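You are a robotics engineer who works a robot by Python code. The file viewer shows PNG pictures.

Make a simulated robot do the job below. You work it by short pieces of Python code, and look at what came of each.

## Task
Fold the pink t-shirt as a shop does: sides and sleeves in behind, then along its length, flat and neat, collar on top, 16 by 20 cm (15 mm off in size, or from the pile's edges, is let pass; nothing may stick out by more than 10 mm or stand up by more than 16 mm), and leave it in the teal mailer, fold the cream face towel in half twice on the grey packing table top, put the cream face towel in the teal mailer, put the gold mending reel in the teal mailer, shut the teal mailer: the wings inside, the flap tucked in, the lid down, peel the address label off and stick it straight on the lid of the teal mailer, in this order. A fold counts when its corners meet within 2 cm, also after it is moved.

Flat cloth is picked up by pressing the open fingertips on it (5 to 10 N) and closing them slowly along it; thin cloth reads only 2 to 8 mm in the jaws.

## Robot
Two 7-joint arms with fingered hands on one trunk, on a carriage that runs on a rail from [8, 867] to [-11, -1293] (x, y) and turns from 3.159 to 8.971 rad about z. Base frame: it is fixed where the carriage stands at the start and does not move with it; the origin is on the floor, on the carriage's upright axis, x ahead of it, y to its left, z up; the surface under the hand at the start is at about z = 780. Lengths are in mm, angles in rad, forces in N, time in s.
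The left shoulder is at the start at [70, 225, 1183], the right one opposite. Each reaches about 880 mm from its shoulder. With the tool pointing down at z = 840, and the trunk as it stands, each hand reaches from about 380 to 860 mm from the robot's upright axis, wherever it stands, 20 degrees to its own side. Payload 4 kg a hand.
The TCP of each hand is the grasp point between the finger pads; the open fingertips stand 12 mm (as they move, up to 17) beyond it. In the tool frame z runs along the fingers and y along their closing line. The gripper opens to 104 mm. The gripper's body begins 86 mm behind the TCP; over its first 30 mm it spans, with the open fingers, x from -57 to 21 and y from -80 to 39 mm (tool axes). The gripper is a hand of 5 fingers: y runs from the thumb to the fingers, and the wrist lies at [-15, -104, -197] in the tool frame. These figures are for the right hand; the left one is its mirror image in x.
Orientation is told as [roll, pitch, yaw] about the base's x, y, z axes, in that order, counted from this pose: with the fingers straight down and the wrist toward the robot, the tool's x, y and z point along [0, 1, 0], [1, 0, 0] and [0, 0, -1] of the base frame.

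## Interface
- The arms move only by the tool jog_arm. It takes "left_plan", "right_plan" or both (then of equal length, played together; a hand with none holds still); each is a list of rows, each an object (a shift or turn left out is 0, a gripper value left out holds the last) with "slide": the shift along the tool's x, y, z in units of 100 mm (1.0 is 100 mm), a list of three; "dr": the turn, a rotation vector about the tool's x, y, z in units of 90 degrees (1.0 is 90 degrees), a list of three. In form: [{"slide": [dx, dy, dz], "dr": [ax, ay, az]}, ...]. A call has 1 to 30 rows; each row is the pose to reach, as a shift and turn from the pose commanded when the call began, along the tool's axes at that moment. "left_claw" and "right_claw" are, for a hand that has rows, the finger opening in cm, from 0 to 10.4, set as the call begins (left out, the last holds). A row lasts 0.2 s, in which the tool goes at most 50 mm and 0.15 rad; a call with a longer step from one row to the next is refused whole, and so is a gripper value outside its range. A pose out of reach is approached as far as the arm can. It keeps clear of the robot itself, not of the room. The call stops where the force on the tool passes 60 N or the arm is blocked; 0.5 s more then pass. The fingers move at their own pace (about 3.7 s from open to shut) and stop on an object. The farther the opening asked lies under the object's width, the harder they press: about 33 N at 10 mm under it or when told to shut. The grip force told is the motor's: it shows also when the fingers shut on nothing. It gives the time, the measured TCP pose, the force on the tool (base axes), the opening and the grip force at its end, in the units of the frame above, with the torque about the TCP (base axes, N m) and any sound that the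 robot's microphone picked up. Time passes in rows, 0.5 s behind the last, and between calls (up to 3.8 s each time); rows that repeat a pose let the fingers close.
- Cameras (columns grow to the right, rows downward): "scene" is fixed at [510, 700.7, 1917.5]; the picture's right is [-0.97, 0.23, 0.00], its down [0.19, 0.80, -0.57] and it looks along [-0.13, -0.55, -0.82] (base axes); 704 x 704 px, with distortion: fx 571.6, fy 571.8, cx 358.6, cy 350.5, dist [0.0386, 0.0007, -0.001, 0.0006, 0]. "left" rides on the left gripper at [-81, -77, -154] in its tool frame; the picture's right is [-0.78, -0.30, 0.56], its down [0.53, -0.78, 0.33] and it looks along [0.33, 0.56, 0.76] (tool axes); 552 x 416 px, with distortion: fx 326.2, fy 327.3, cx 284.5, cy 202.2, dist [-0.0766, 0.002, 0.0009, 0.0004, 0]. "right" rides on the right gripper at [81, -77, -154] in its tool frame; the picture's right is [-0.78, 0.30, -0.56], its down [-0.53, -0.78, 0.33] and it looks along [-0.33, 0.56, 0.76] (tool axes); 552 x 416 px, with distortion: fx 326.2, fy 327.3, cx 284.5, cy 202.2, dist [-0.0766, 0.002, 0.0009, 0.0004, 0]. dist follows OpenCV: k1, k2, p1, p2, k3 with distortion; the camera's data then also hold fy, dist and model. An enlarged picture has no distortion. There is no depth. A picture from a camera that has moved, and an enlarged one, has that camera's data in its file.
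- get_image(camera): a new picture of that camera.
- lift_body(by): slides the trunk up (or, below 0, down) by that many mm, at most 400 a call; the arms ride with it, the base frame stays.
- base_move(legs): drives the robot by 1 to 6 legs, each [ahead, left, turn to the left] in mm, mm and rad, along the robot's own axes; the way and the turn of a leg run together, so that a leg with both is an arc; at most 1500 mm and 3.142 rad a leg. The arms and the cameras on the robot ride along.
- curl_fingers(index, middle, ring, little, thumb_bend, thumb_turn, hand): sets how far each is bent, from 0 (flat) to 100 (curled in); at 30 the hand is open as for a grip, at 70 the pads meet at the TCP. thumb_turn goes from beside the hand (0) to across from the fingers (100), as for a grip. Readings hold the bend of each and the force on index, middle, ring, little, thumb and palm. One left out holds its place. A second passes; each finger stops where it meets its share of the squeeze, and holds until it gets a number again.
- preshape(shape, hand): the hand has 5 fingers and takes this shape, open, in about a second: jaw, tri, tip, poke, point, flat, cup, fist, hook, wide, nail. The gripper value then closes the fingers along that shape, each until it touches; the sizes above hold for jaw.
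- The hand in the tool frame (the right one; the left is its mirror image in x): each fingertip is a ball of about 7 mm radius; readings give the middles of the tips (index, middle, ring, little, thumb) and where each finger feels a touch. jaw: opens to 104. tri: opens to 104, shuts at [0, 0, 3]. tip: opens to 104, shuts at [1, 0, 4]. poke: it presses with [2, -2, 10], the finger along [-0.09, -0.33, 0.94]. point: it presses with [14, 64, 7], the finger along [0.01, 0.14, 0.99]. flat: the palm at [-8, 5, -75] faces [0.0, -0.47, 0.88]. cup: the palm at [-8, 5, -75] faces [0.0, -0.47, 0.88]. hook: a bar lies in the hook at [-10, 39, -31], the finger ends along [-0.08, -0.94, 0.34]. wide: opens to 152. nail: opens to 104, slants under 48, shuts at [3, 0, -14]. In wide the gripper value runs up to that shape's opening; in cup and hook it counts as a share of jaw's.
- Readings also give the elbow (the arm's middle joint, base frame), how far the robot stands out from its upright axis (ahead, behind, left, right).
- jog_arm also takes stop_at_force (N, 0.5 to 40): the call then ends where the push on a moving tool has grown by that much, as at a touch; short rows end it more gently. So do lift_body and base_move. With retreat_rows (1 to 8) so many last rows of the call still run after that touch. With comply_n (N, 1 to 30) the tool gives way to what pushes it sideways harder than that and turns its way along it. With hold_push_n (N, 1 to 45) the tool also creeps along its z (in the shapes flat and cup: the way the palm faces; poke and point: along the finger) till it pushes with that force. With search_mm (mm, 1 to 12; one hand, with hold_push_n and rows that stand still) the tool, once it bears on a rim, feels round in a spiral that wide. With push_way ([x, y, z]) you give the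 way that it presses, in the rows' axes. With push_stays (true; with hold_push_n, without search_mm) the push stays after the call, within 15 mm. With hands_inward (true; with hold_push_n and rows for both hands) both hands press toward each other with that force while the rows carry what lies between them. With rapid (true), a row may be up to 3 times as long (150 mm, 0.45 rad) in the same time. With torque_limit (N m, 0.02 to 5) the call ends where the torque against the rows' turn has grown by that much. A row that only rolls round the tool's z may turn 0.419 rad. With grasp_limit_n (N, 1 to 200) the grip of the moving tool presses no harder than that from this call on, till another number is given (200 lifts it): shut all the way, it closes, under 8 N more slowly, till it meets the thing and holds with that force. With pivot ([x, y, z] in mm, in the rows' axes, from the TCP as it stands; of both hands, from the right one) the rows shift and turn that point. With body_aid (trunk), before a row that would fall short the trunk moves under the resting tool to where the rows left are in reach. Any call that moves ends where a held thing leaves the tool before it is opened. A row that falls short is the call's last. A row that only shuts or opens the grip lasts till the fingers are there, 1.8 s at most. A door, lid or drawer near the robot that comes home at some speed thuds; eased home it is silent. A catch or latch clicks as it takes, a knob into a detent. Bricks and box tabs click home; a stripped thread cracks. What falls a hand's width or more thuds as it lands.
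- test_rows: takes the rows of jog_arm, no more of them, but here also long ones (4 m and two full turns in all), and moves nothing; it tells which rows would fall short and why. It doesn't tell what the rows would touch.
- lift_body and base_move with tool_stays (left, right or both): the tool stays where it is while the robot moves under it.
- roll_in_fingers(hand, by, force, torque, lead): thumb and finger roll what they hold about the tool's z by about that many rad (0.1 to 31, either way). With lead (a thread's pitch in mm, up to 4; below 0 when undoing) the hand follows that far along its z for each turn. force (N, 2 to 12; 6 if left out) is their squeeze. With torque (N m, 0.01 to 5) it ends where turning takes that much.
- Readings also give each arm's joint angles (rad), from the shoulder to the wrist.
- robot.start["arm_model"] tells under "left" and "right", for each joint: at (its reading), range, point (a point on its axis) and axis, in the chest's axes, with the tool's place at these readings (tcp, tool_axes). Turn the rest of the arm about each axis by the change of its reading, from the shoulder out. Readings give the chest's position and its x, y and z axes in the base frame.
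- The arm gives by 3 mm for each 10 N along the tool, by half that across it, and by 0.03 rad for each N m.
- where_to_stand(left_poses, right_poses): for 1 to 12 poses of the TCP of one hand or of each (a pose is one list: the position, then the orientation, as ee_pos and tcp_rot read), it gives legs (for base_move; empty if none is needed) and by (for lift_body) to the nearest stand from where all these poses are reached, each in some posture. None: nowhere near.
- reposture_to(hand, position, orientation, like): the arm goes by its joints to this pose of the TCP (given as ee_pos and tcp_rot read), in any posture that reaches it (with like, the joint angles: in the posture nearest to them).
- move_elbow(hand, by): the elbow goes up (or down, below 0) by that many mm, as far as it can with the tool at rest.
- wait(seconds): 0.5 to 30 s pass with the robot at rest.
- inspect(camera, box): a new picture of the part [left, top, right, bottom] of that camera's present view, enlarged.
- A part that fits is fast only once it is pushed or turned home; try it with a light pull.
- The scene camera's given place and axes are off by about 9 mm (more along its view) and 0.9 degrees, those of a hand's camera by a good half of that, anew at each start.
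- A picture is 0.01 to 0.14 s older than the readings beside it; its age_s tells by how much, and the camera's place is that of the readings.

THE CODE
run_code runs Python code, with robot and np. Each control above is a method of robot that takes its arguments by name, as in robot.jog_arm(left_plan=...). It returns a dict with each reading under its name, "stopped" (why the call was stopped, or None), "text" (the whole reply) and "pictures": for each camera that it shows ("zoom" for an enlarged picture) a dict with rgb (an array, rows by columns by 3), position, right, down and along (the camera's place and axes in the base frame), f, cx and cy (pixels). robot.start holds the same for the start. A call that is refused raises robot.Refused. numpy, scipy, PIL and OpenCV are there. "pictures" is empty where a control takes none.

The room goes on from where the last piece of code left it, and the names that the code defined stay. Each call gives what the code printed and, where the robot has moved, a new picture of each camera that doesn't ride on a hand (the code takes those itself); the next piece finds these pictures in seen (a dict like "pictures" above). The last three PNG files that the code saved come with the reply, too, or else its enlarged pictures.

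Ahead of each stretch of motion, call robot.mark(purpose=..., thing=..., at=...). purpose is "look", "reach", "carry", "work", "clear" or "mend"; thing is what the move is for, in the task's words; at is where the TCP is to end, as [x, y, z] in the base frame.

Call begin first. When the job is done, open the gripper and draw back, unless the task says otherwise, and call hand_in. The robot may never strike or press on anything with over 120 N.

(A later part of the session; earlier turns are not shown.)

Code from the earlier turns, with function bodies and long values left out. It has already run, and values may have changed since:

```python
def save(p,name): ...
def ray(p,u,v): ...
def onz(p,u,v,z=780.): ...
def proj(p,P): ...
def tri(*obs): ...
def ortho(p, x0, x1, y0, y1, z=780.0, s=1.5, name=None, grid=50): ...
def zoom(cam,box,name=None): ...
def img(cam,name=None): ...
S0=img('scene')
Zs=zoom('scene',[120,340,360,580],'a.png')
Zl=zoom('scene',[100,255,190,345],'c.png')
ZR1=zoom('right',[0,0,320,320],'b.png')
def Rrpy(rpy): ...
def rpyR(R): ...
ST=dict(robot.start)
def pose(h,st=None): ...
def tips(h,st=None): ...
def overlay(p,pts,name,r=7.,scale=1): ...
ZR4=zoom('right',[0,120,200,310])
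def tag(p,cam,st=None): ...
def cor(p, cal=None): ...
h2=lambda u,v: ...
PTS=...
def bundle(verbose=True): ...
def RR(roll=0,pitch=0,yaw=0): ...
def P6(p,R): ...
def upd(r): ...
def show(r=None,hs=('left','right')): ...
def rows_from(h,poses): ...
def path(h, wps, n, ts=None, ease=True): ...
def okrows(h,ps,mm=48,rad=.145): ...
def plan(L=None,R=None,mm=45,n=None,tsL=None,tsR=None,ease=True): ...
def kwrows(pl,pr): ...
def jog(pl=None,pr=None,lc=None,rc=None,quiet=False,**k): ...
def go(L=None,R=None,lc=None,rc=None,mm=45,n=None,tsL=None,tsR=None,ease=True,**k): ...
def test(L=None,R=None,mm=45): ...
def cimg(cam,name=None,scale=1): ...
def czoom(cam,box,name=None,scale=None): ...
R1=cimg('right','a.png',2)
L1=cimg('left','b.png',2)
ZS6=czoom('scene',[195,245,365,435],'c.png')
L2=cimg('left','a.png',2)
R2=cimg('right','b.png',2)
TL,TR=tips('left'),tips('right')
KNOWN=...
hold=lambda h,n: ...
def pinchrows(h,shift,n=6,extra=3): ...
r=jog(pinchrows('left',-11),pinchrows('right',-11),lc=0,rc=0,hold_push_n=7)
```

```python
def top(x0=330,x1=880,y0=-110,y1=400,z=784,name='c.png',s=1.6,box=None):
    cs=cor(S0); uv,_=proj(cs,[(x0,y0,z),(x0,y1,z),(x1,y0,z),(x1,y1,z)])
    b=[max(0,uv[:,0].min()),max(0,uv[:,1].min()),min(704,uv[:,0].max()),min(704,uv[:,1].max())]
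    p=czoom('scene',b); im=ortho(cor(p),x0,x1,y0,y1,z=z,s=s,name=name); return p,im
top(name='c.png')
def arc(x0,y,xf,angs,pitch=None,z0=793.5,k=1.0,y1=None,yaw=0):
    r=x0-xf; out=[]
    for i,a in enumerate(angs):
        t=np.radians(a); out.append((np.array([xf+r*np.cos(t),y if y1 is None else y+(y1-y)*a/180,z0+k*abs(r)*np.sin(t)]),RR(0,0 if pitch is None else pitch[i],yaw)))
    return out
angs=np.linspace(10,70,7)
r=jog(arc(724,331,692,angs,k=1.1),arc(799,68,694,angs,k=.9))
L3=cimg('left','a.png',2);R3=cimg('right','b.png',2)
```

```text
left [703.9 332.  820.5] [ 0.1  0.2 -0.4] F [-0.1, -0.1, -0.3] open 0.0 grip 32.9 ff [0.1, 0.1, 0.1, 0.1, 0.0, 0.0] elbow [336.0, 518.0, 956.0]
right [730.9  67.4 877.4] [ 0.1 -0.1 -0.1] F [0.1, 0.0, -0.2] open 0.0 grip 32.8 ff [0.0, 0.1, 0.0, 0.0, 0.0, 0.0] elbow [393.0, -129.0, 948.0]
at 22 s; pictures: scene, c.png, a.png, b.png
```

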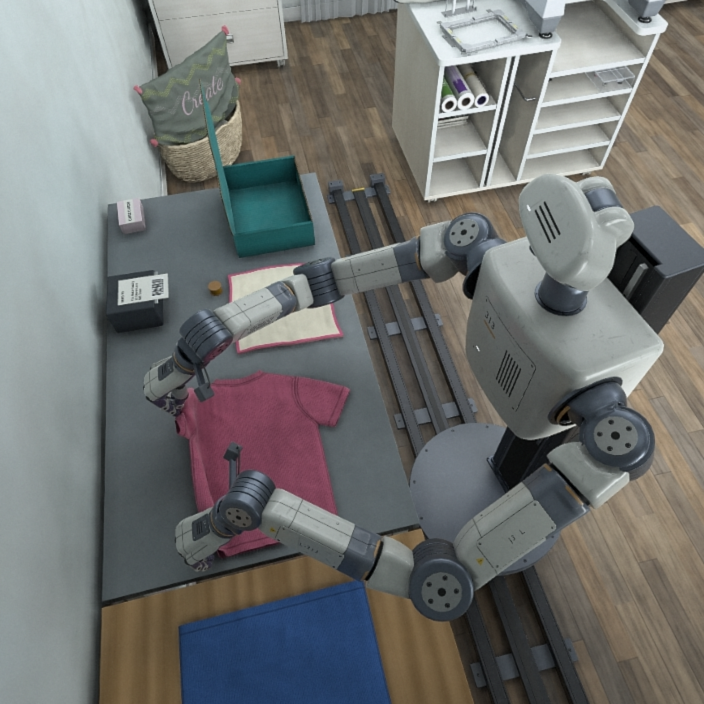

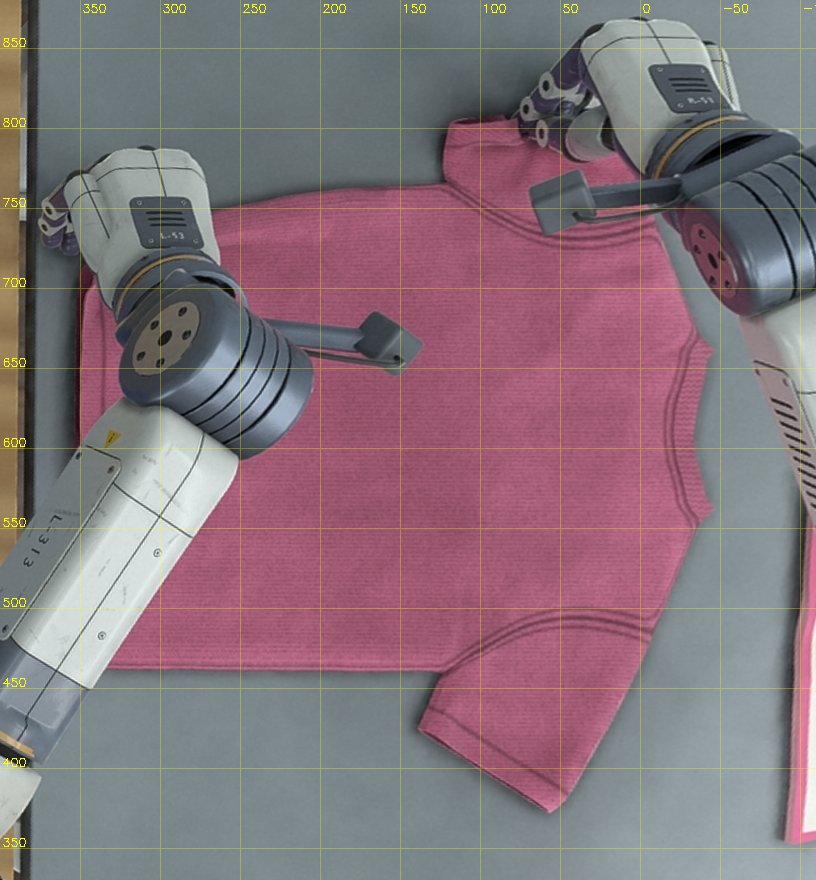

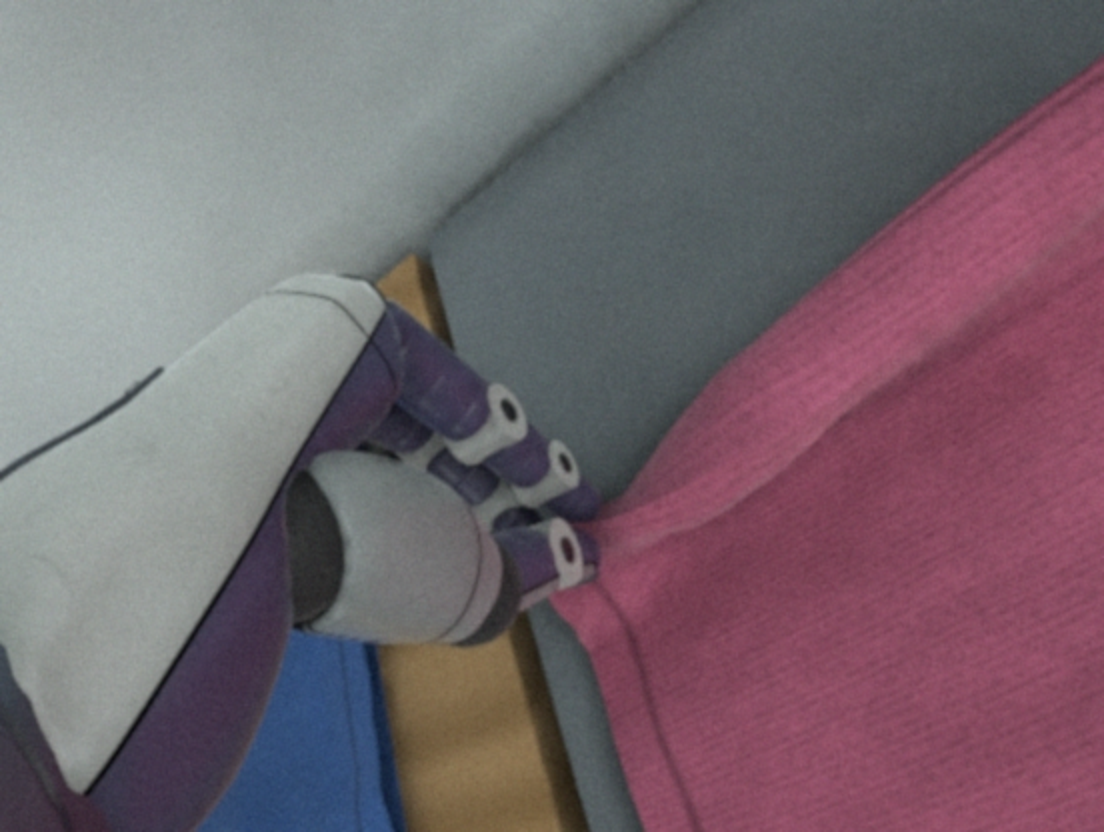

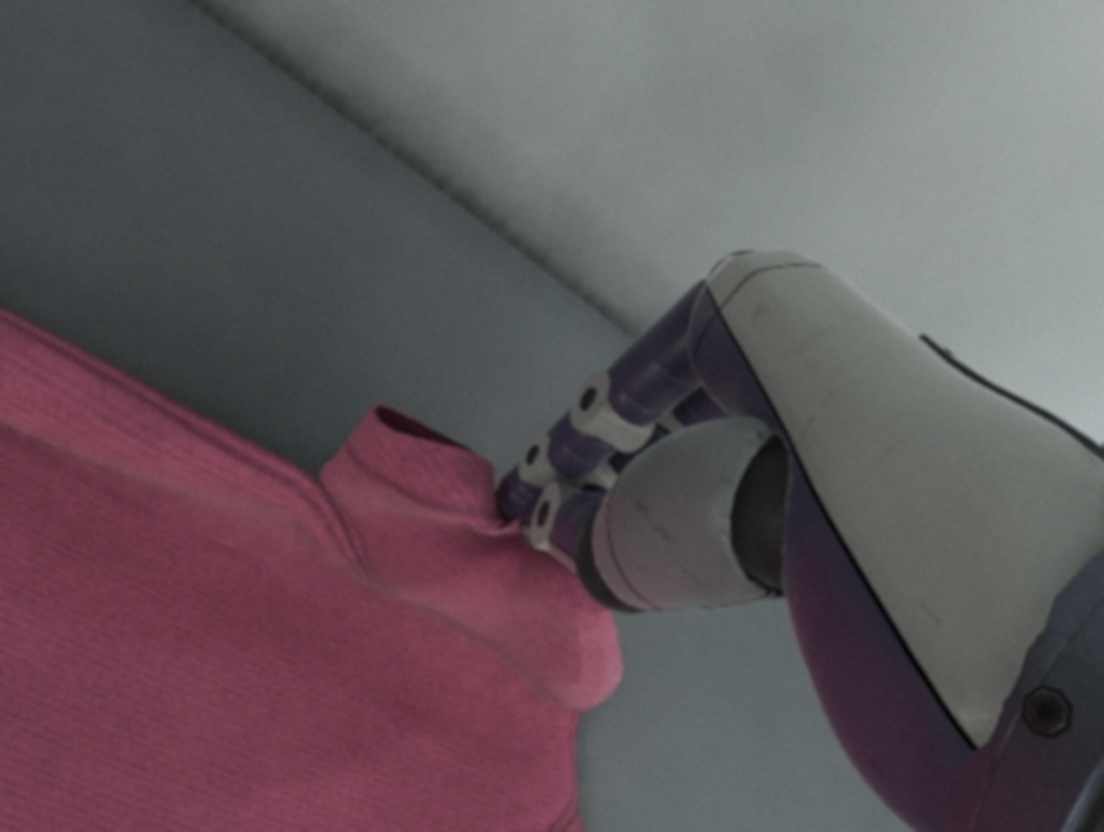

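```python
z=czoom('scene',[135,360,295,590],'c.png')
z=czoom('scene',[160,500,270,590],'a.png')
z=czoom('left',[250,100,552,330],'b.png')
```

```text
at 25 s; pictures: c.png, a.png, b.png
```

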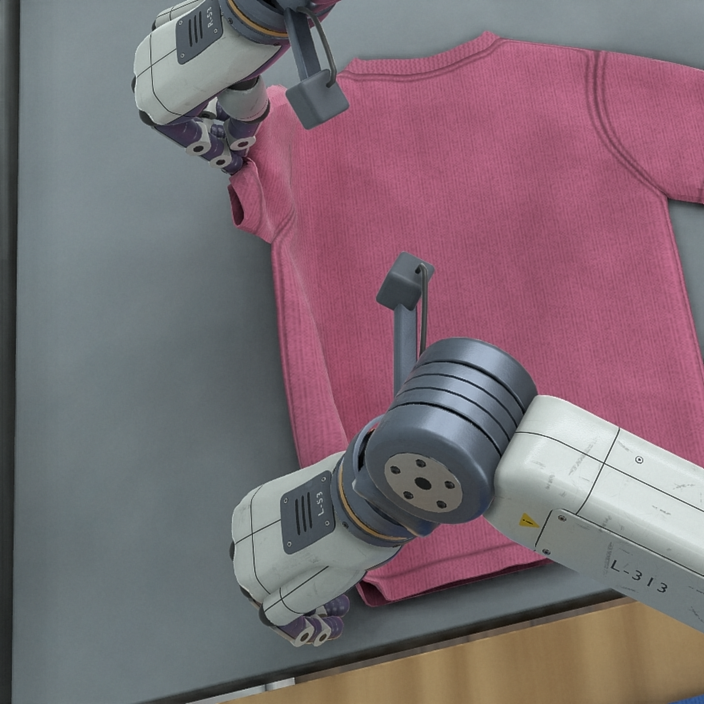

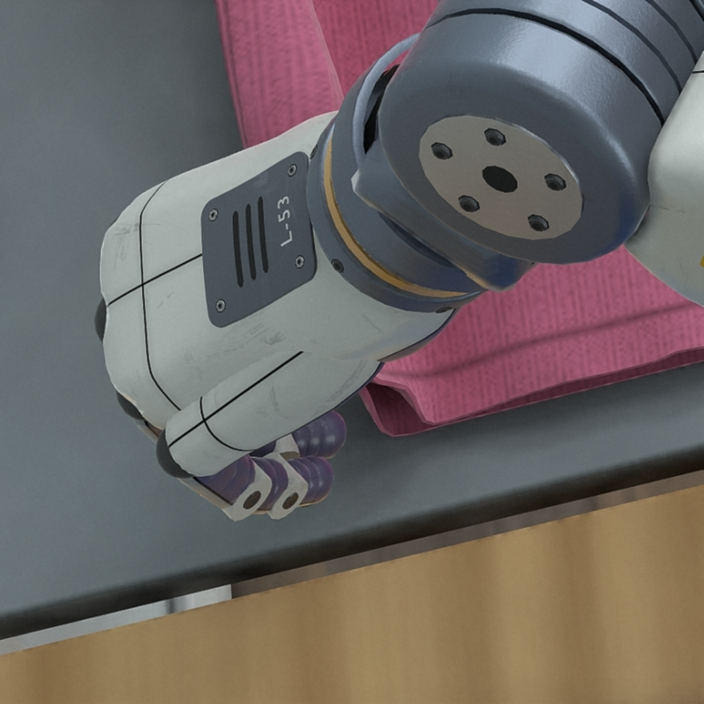

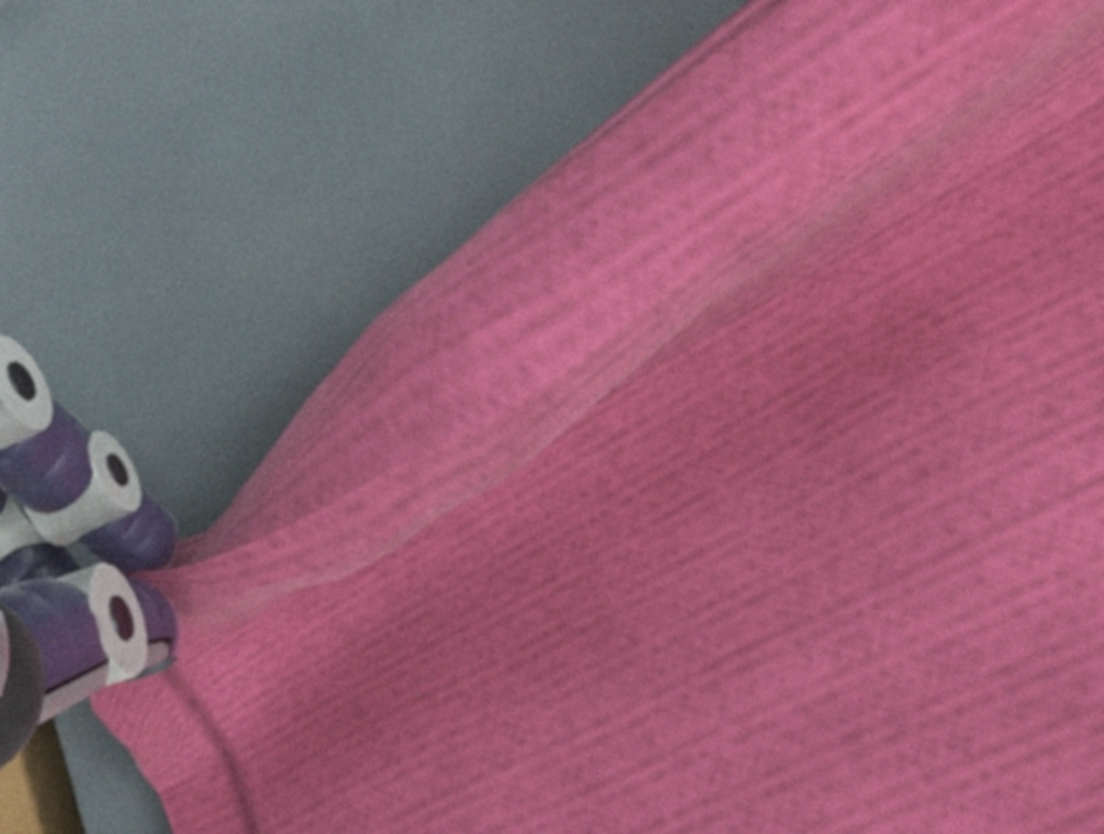

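```python
robot.mark(purpose='work',thing='pink t-shirt',at=[660,334,822])
r=go(L=[((688,334,834),RR(0,-12,0)),((662,335,828),RR(0,-28,0))],R=[((680,63,897),RR(0,-12,0)),((615,62,866),RR(0,-28,0))],n=9)
z=czoom('scene',[160,350,340,590],'c.png')
L3=cimg('left','a.png',2);R3=cimg('right','b.png',2)
```

```text
left [662.3 334.6 828.6] [  0.2 -28.2   0. ] F [-0.5, 0.4, -0.6] open 0.0 grip 33.1 ff [0.1, 0.0, 0.0, 0.0, 0.0, 0.1] elbow [263.0, 579.0, 891.1]
right [614.1  61.4 866.2] [ -0.1 -27.5   0.3] F [0.2, 0.4, 0.0] open 0.0 grip 32.5 ff [0.1, 0.1, 0.0, 0.1, 0.1, 0.0] elbow [288.0, -222.0, 889.0]
at 28 s; pictures: scene, c.png, a.png, b.png
```

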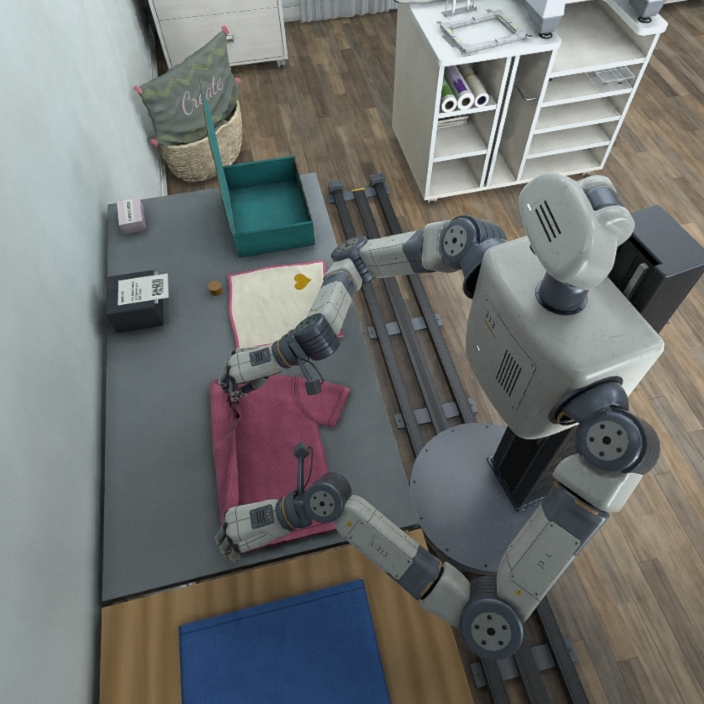

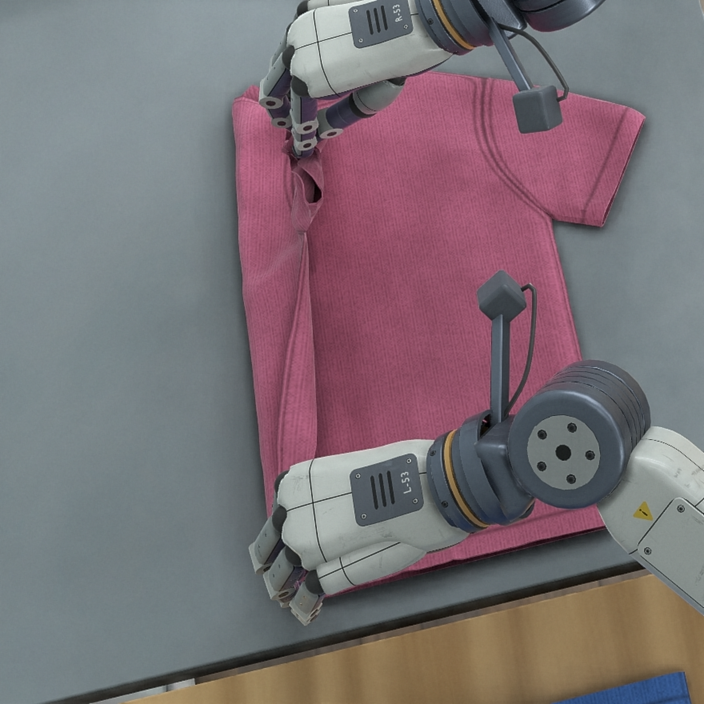

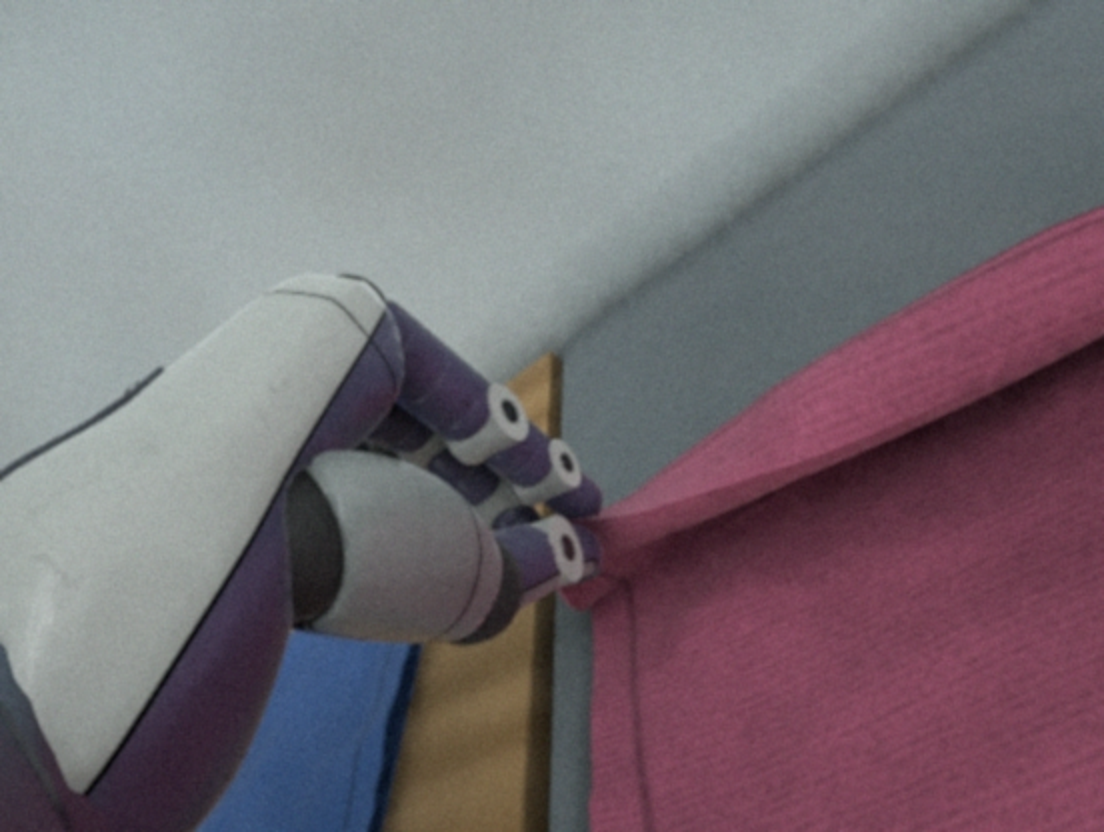

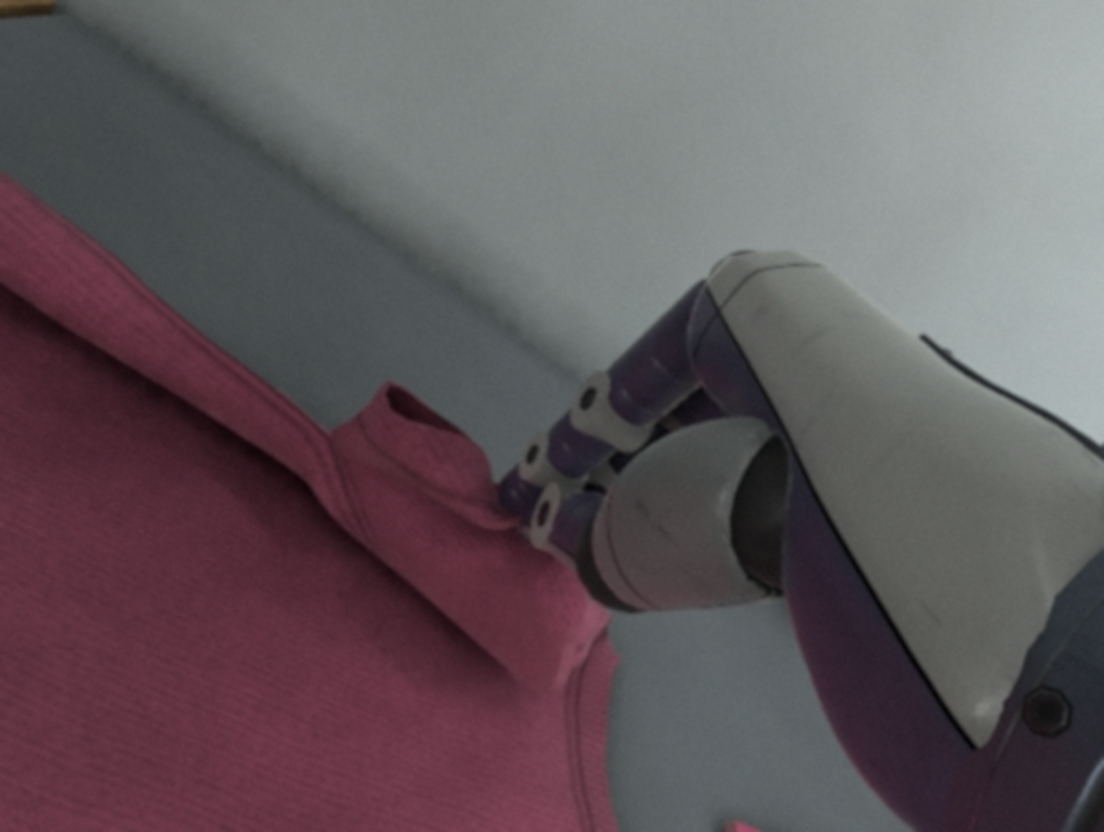

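```python
p,im=top(z=788,name='c.png')
```

```text
at 28 s; pictures: c.png
```

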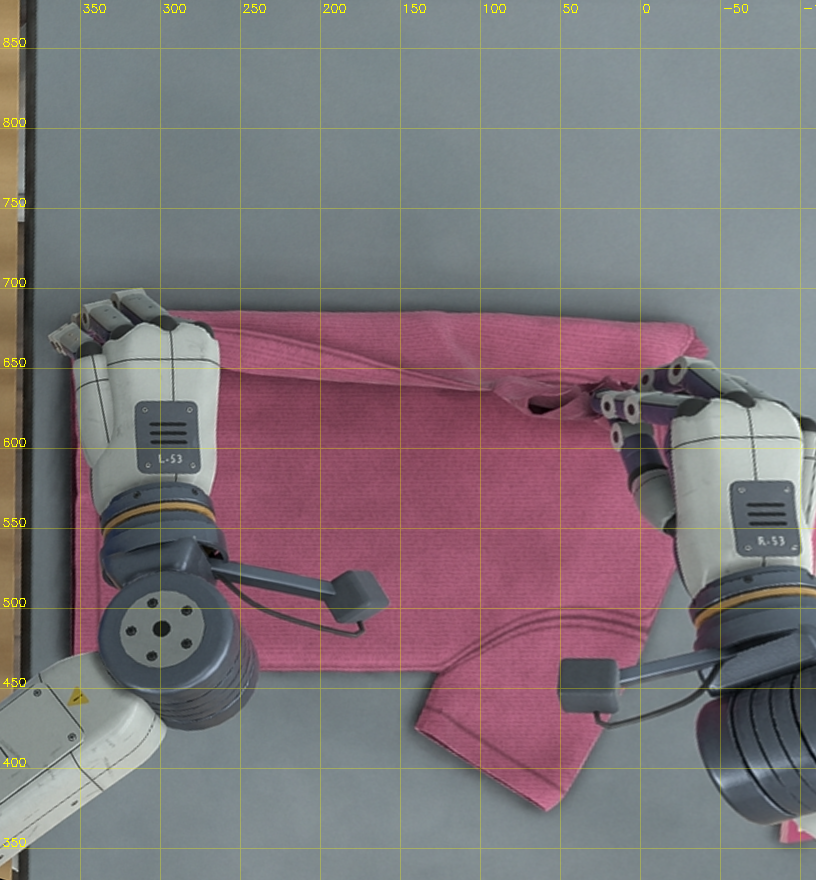

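```python
robot.mark(purpose='work',thing='pink t-shirt',at=[660,333,808])
r=go(L=[((660,333,808),RR(0,-28,0))],R=[((597,64,835),RR(0,-28,0)),((590,66,808),RR(0,-28,0))],n=6)
p,im=top(z=788,name='c.png')
L3=cimg('left','a.png',2);R3=cimg('right','b.png',2)
```

```text
left [659.9 333.5 807.8] [ -0.4 -28.    0.3] F [-0.4, 0.3, -0.7] open 0.0 grip 33.1 ff [0.0, 0.1, 0.0, 0.0, 0.1, 0.0] elbow [256.0, 577.0, 881.0]
right [590.8  66.  807.9] [ -0.3 -27.9   0.4] F [0.1, -0.2, 0.7] open 0.0 grip 32.7 ff [0.0, 0.0, 0.0, 0.0, 0.0, 0.0] elbow [260.0, -227.0, 869.0]
at 30 s; pictures: scene, c.png, a.png, b.png
```

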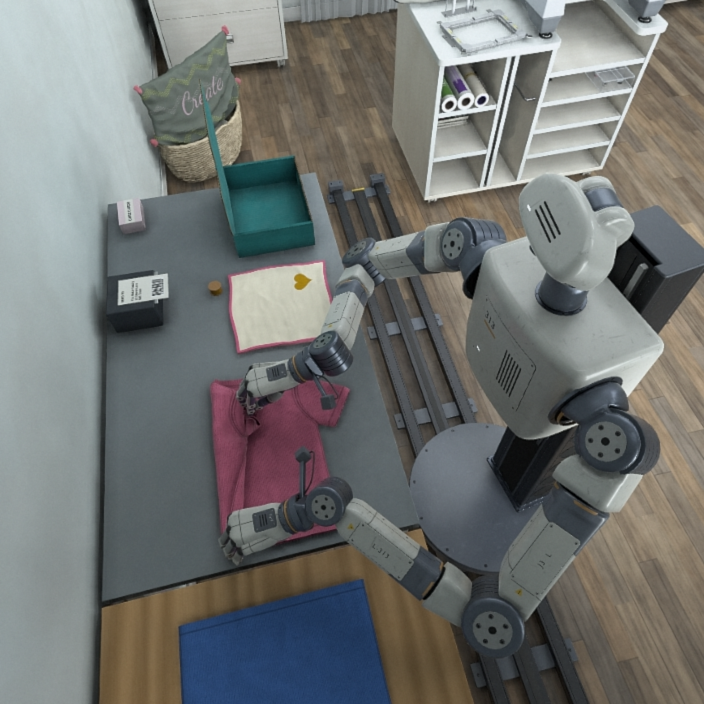

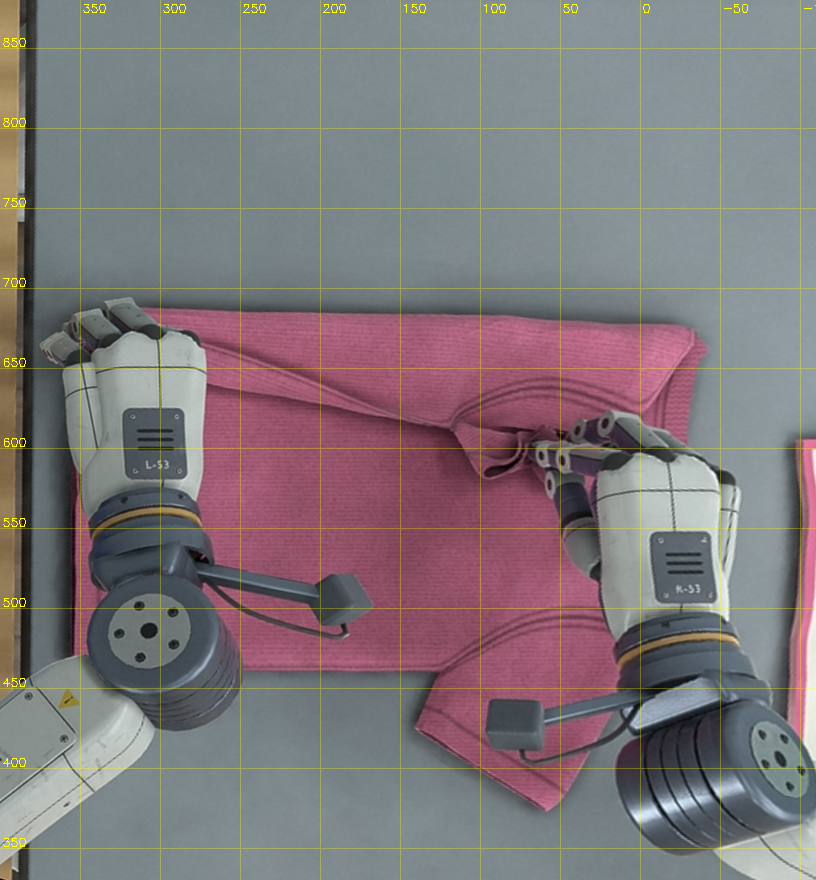

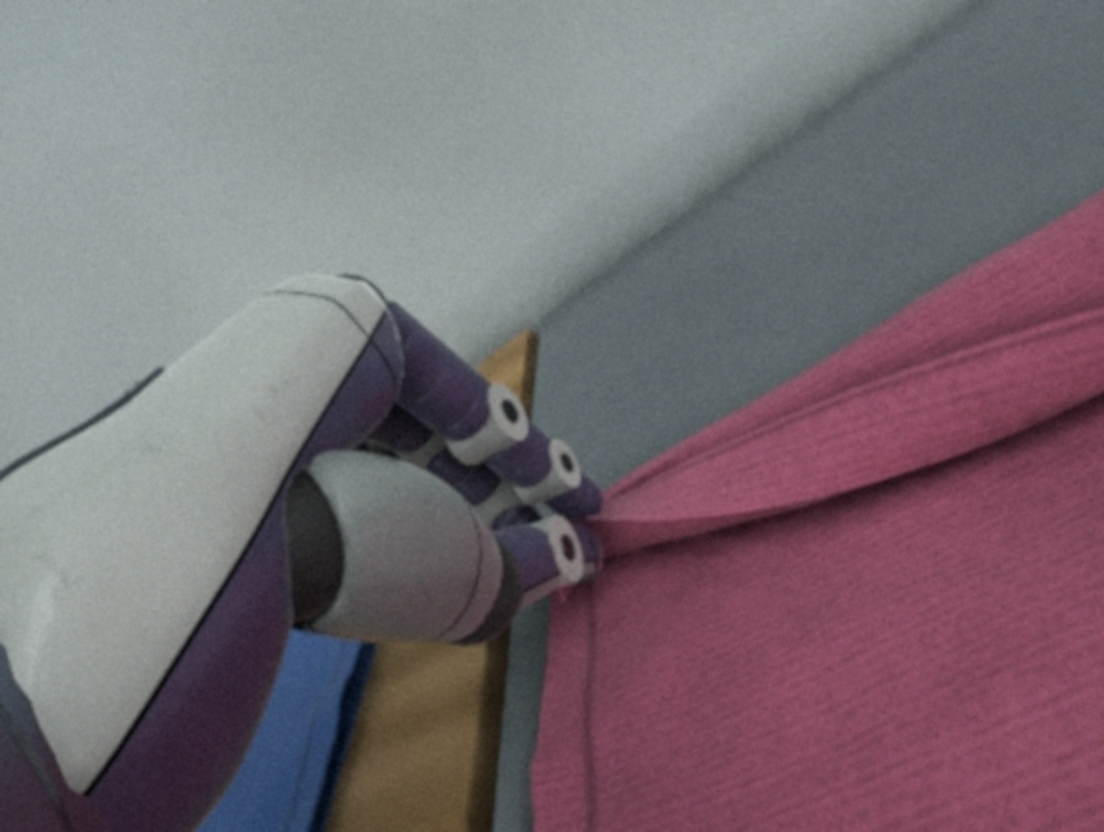

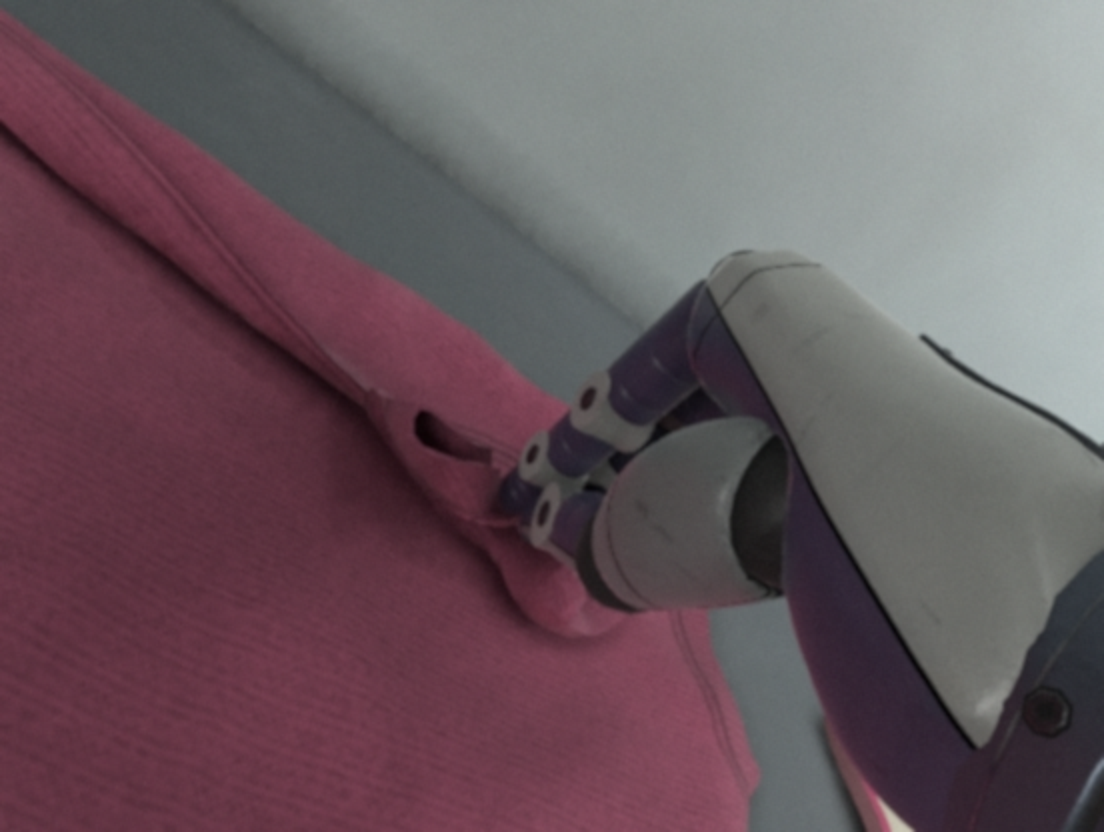

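```python
robot.mark(purpose='mend',thing='pink t-shirt',at=[722,68,872])
r=go(L=[((675,333,822),RR(0,-20,0)),((692,333,826),RR(0,-10,0)),((706,333,822),RR(0,0,0))],R=[((628,66,852),RR(0,-20,0)),((680,66,874),RR(0,-10,0)),((728,66,872),RR(0,0,0))],n=9)
p,im=top(z=788,name='a.png')
```

```text
left [706.  332.8 822.1] [ 0.2  0.1 -0.2] F [-0.2, -0.2, -0.1] open 0.0 grip 32.8 ff [0.0, 0.1, 0.0, 0.1, 0.0, 0.0] elbow [337.0, 517.0, 959.0]
right [727.7  65.4 873.5] [ 0.  -0.3 -0.2] F [0.1, -0.1, 0.1] open 0.0 grip 33.2 ff [0.0, 0.1, 0.0, 0.0, 0.0, 0.0] elbow [391.0, -134.0, 947.0]
at 32 s; pictures: scene, a.png
```

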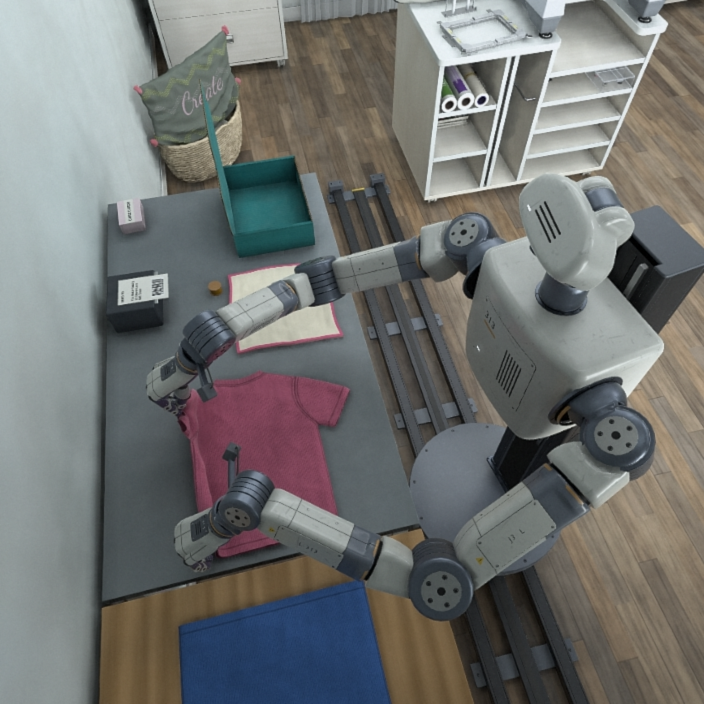

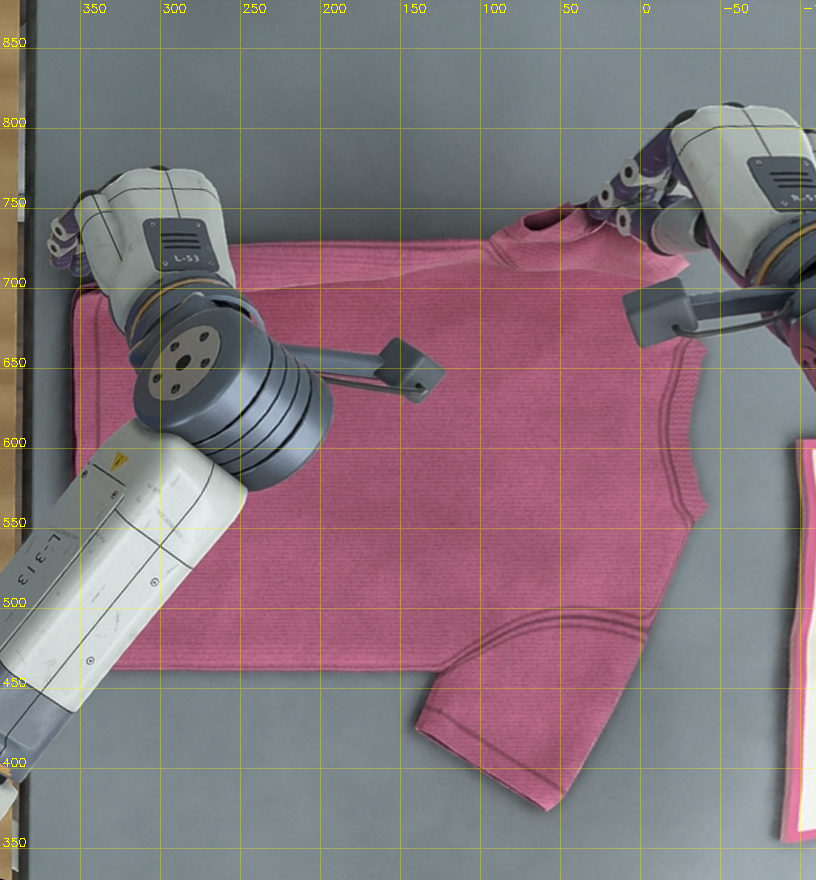

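```python
robot.mark(purpose='work',thing='pink t-shirt',at=[600,66,808])
r=go(L=[((692,333,826),RR(0,-8,0)),((677,334,823),RR(0,-18,0)),((667,334,815),RR(0,-26,0)),((663,334,808),RR(0,-30,0))],
     R=[((692,65,873),RR(0,-8,0)),((651,65,862),RR(0,-18,0)),((620,65,832),RR(0,-26,0)),((600,66,808),RR(0,-30,0))],n=12,tsL=[.25,.55,.8,1],tsR=[.25,.55,.8,1])
p,im=top(z=788,name='a.png')
```

```text
left [662.9 333.8 807.6] [  0.2 -30.   -0.1] F [-0.3, 0.5, -0.7] open 0.0 grip 33.3 ff [0.0, 0.0, 0.1, 0.1, 0.1, 0.0] elbow [255.0, 579.0, 882.0]
right [599.6  65.9 808.1] [ -0.1 -30.1   0. ] F [0.1, 0.2, 0.4] open 0.0 grip 32.4 ff [0.0, 0.0, 0.0, 0.1, 0.0, 0.1] elbow [257.0, -224.0, 865.0]
at 35 s; pictures: scene, a.png
```

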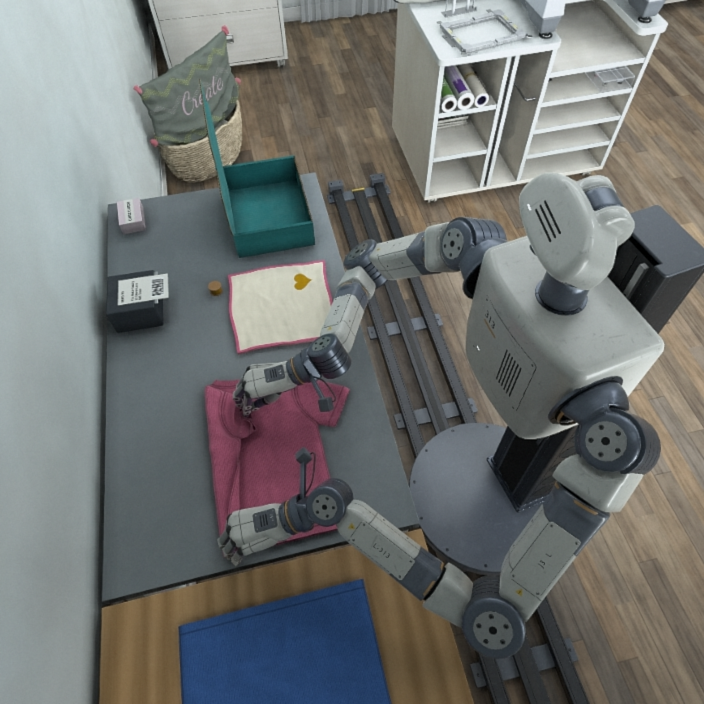

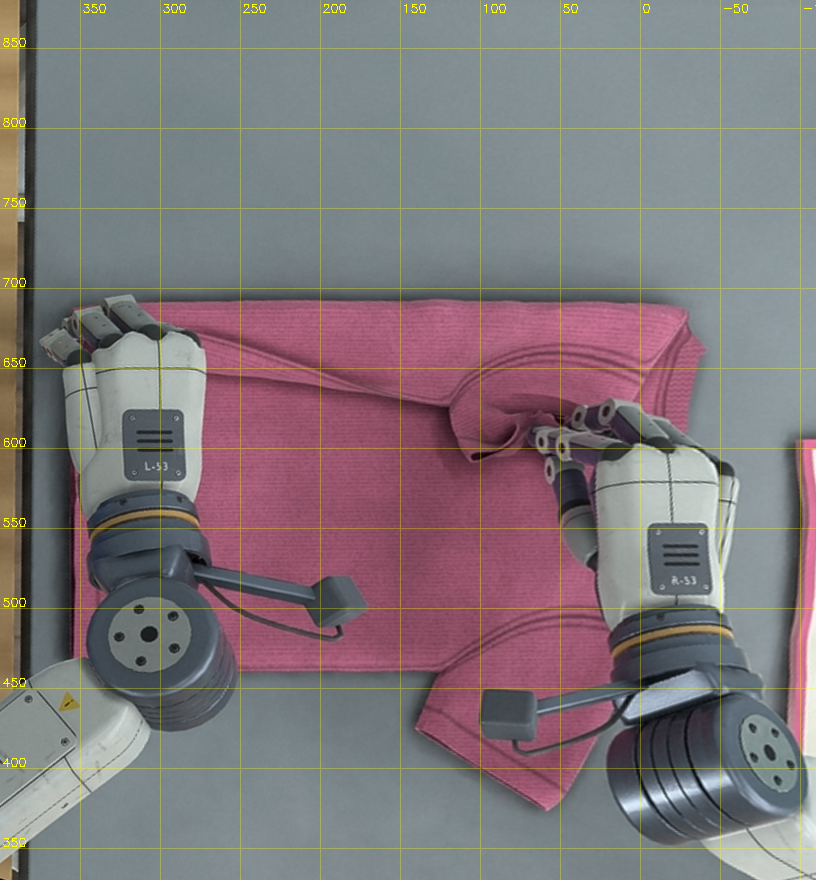

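```python
robot.mark(purpose='work',thing='pink t-shirt',at=[586,64,806])
r=go(R=[((586,64,806),RR(0,-30,0))],n=3)
robot.mark(purpose='clear',thing='pink t-shirt',at=[648,334,808])
r=go(L=[((648,334,808),RR(0,-15,0))],R=[((571,64,808),RR(0,-15,0))],n=6,lc=30,rc=30)
p,im=top(z=788,name='c.png')
L3=cimg('left','a.png',2);R3=cimg('right','b.png',2)
```

```text
right [586.9  64.7 805.6] [  0.5 -30.1  -0.3] F [0.3, 0.3, 0.3] open 0.0 grip 32.5 ff [0.0, 0.1, 0.1, 0.0, 0.0, 0.0] elbow [248.0, -228.0, 864.0]
left [647.6 333.8 808.8] [  0.  -14.9   0. ] F [-0.3, 0.3, -0.4] open 31.6 grip 0.0 ff [0.0, 0.0, 0.0, 0.0, 0.0, 0.0] elbow [279.9, 577.0, 908.0]
right [570.5  63.8 808.4] [ -0.1 -15.   -0.1] F [0.0, -0.1, 0.2] open 31.7 grip 0.0 ff [0.1, 0.0, 0.1, 0.0, 0.1, 0.1] elbow [277.0, -223.0, 879.0]
at 38 s; pictures: scene, c.png, a.png, b.png
```

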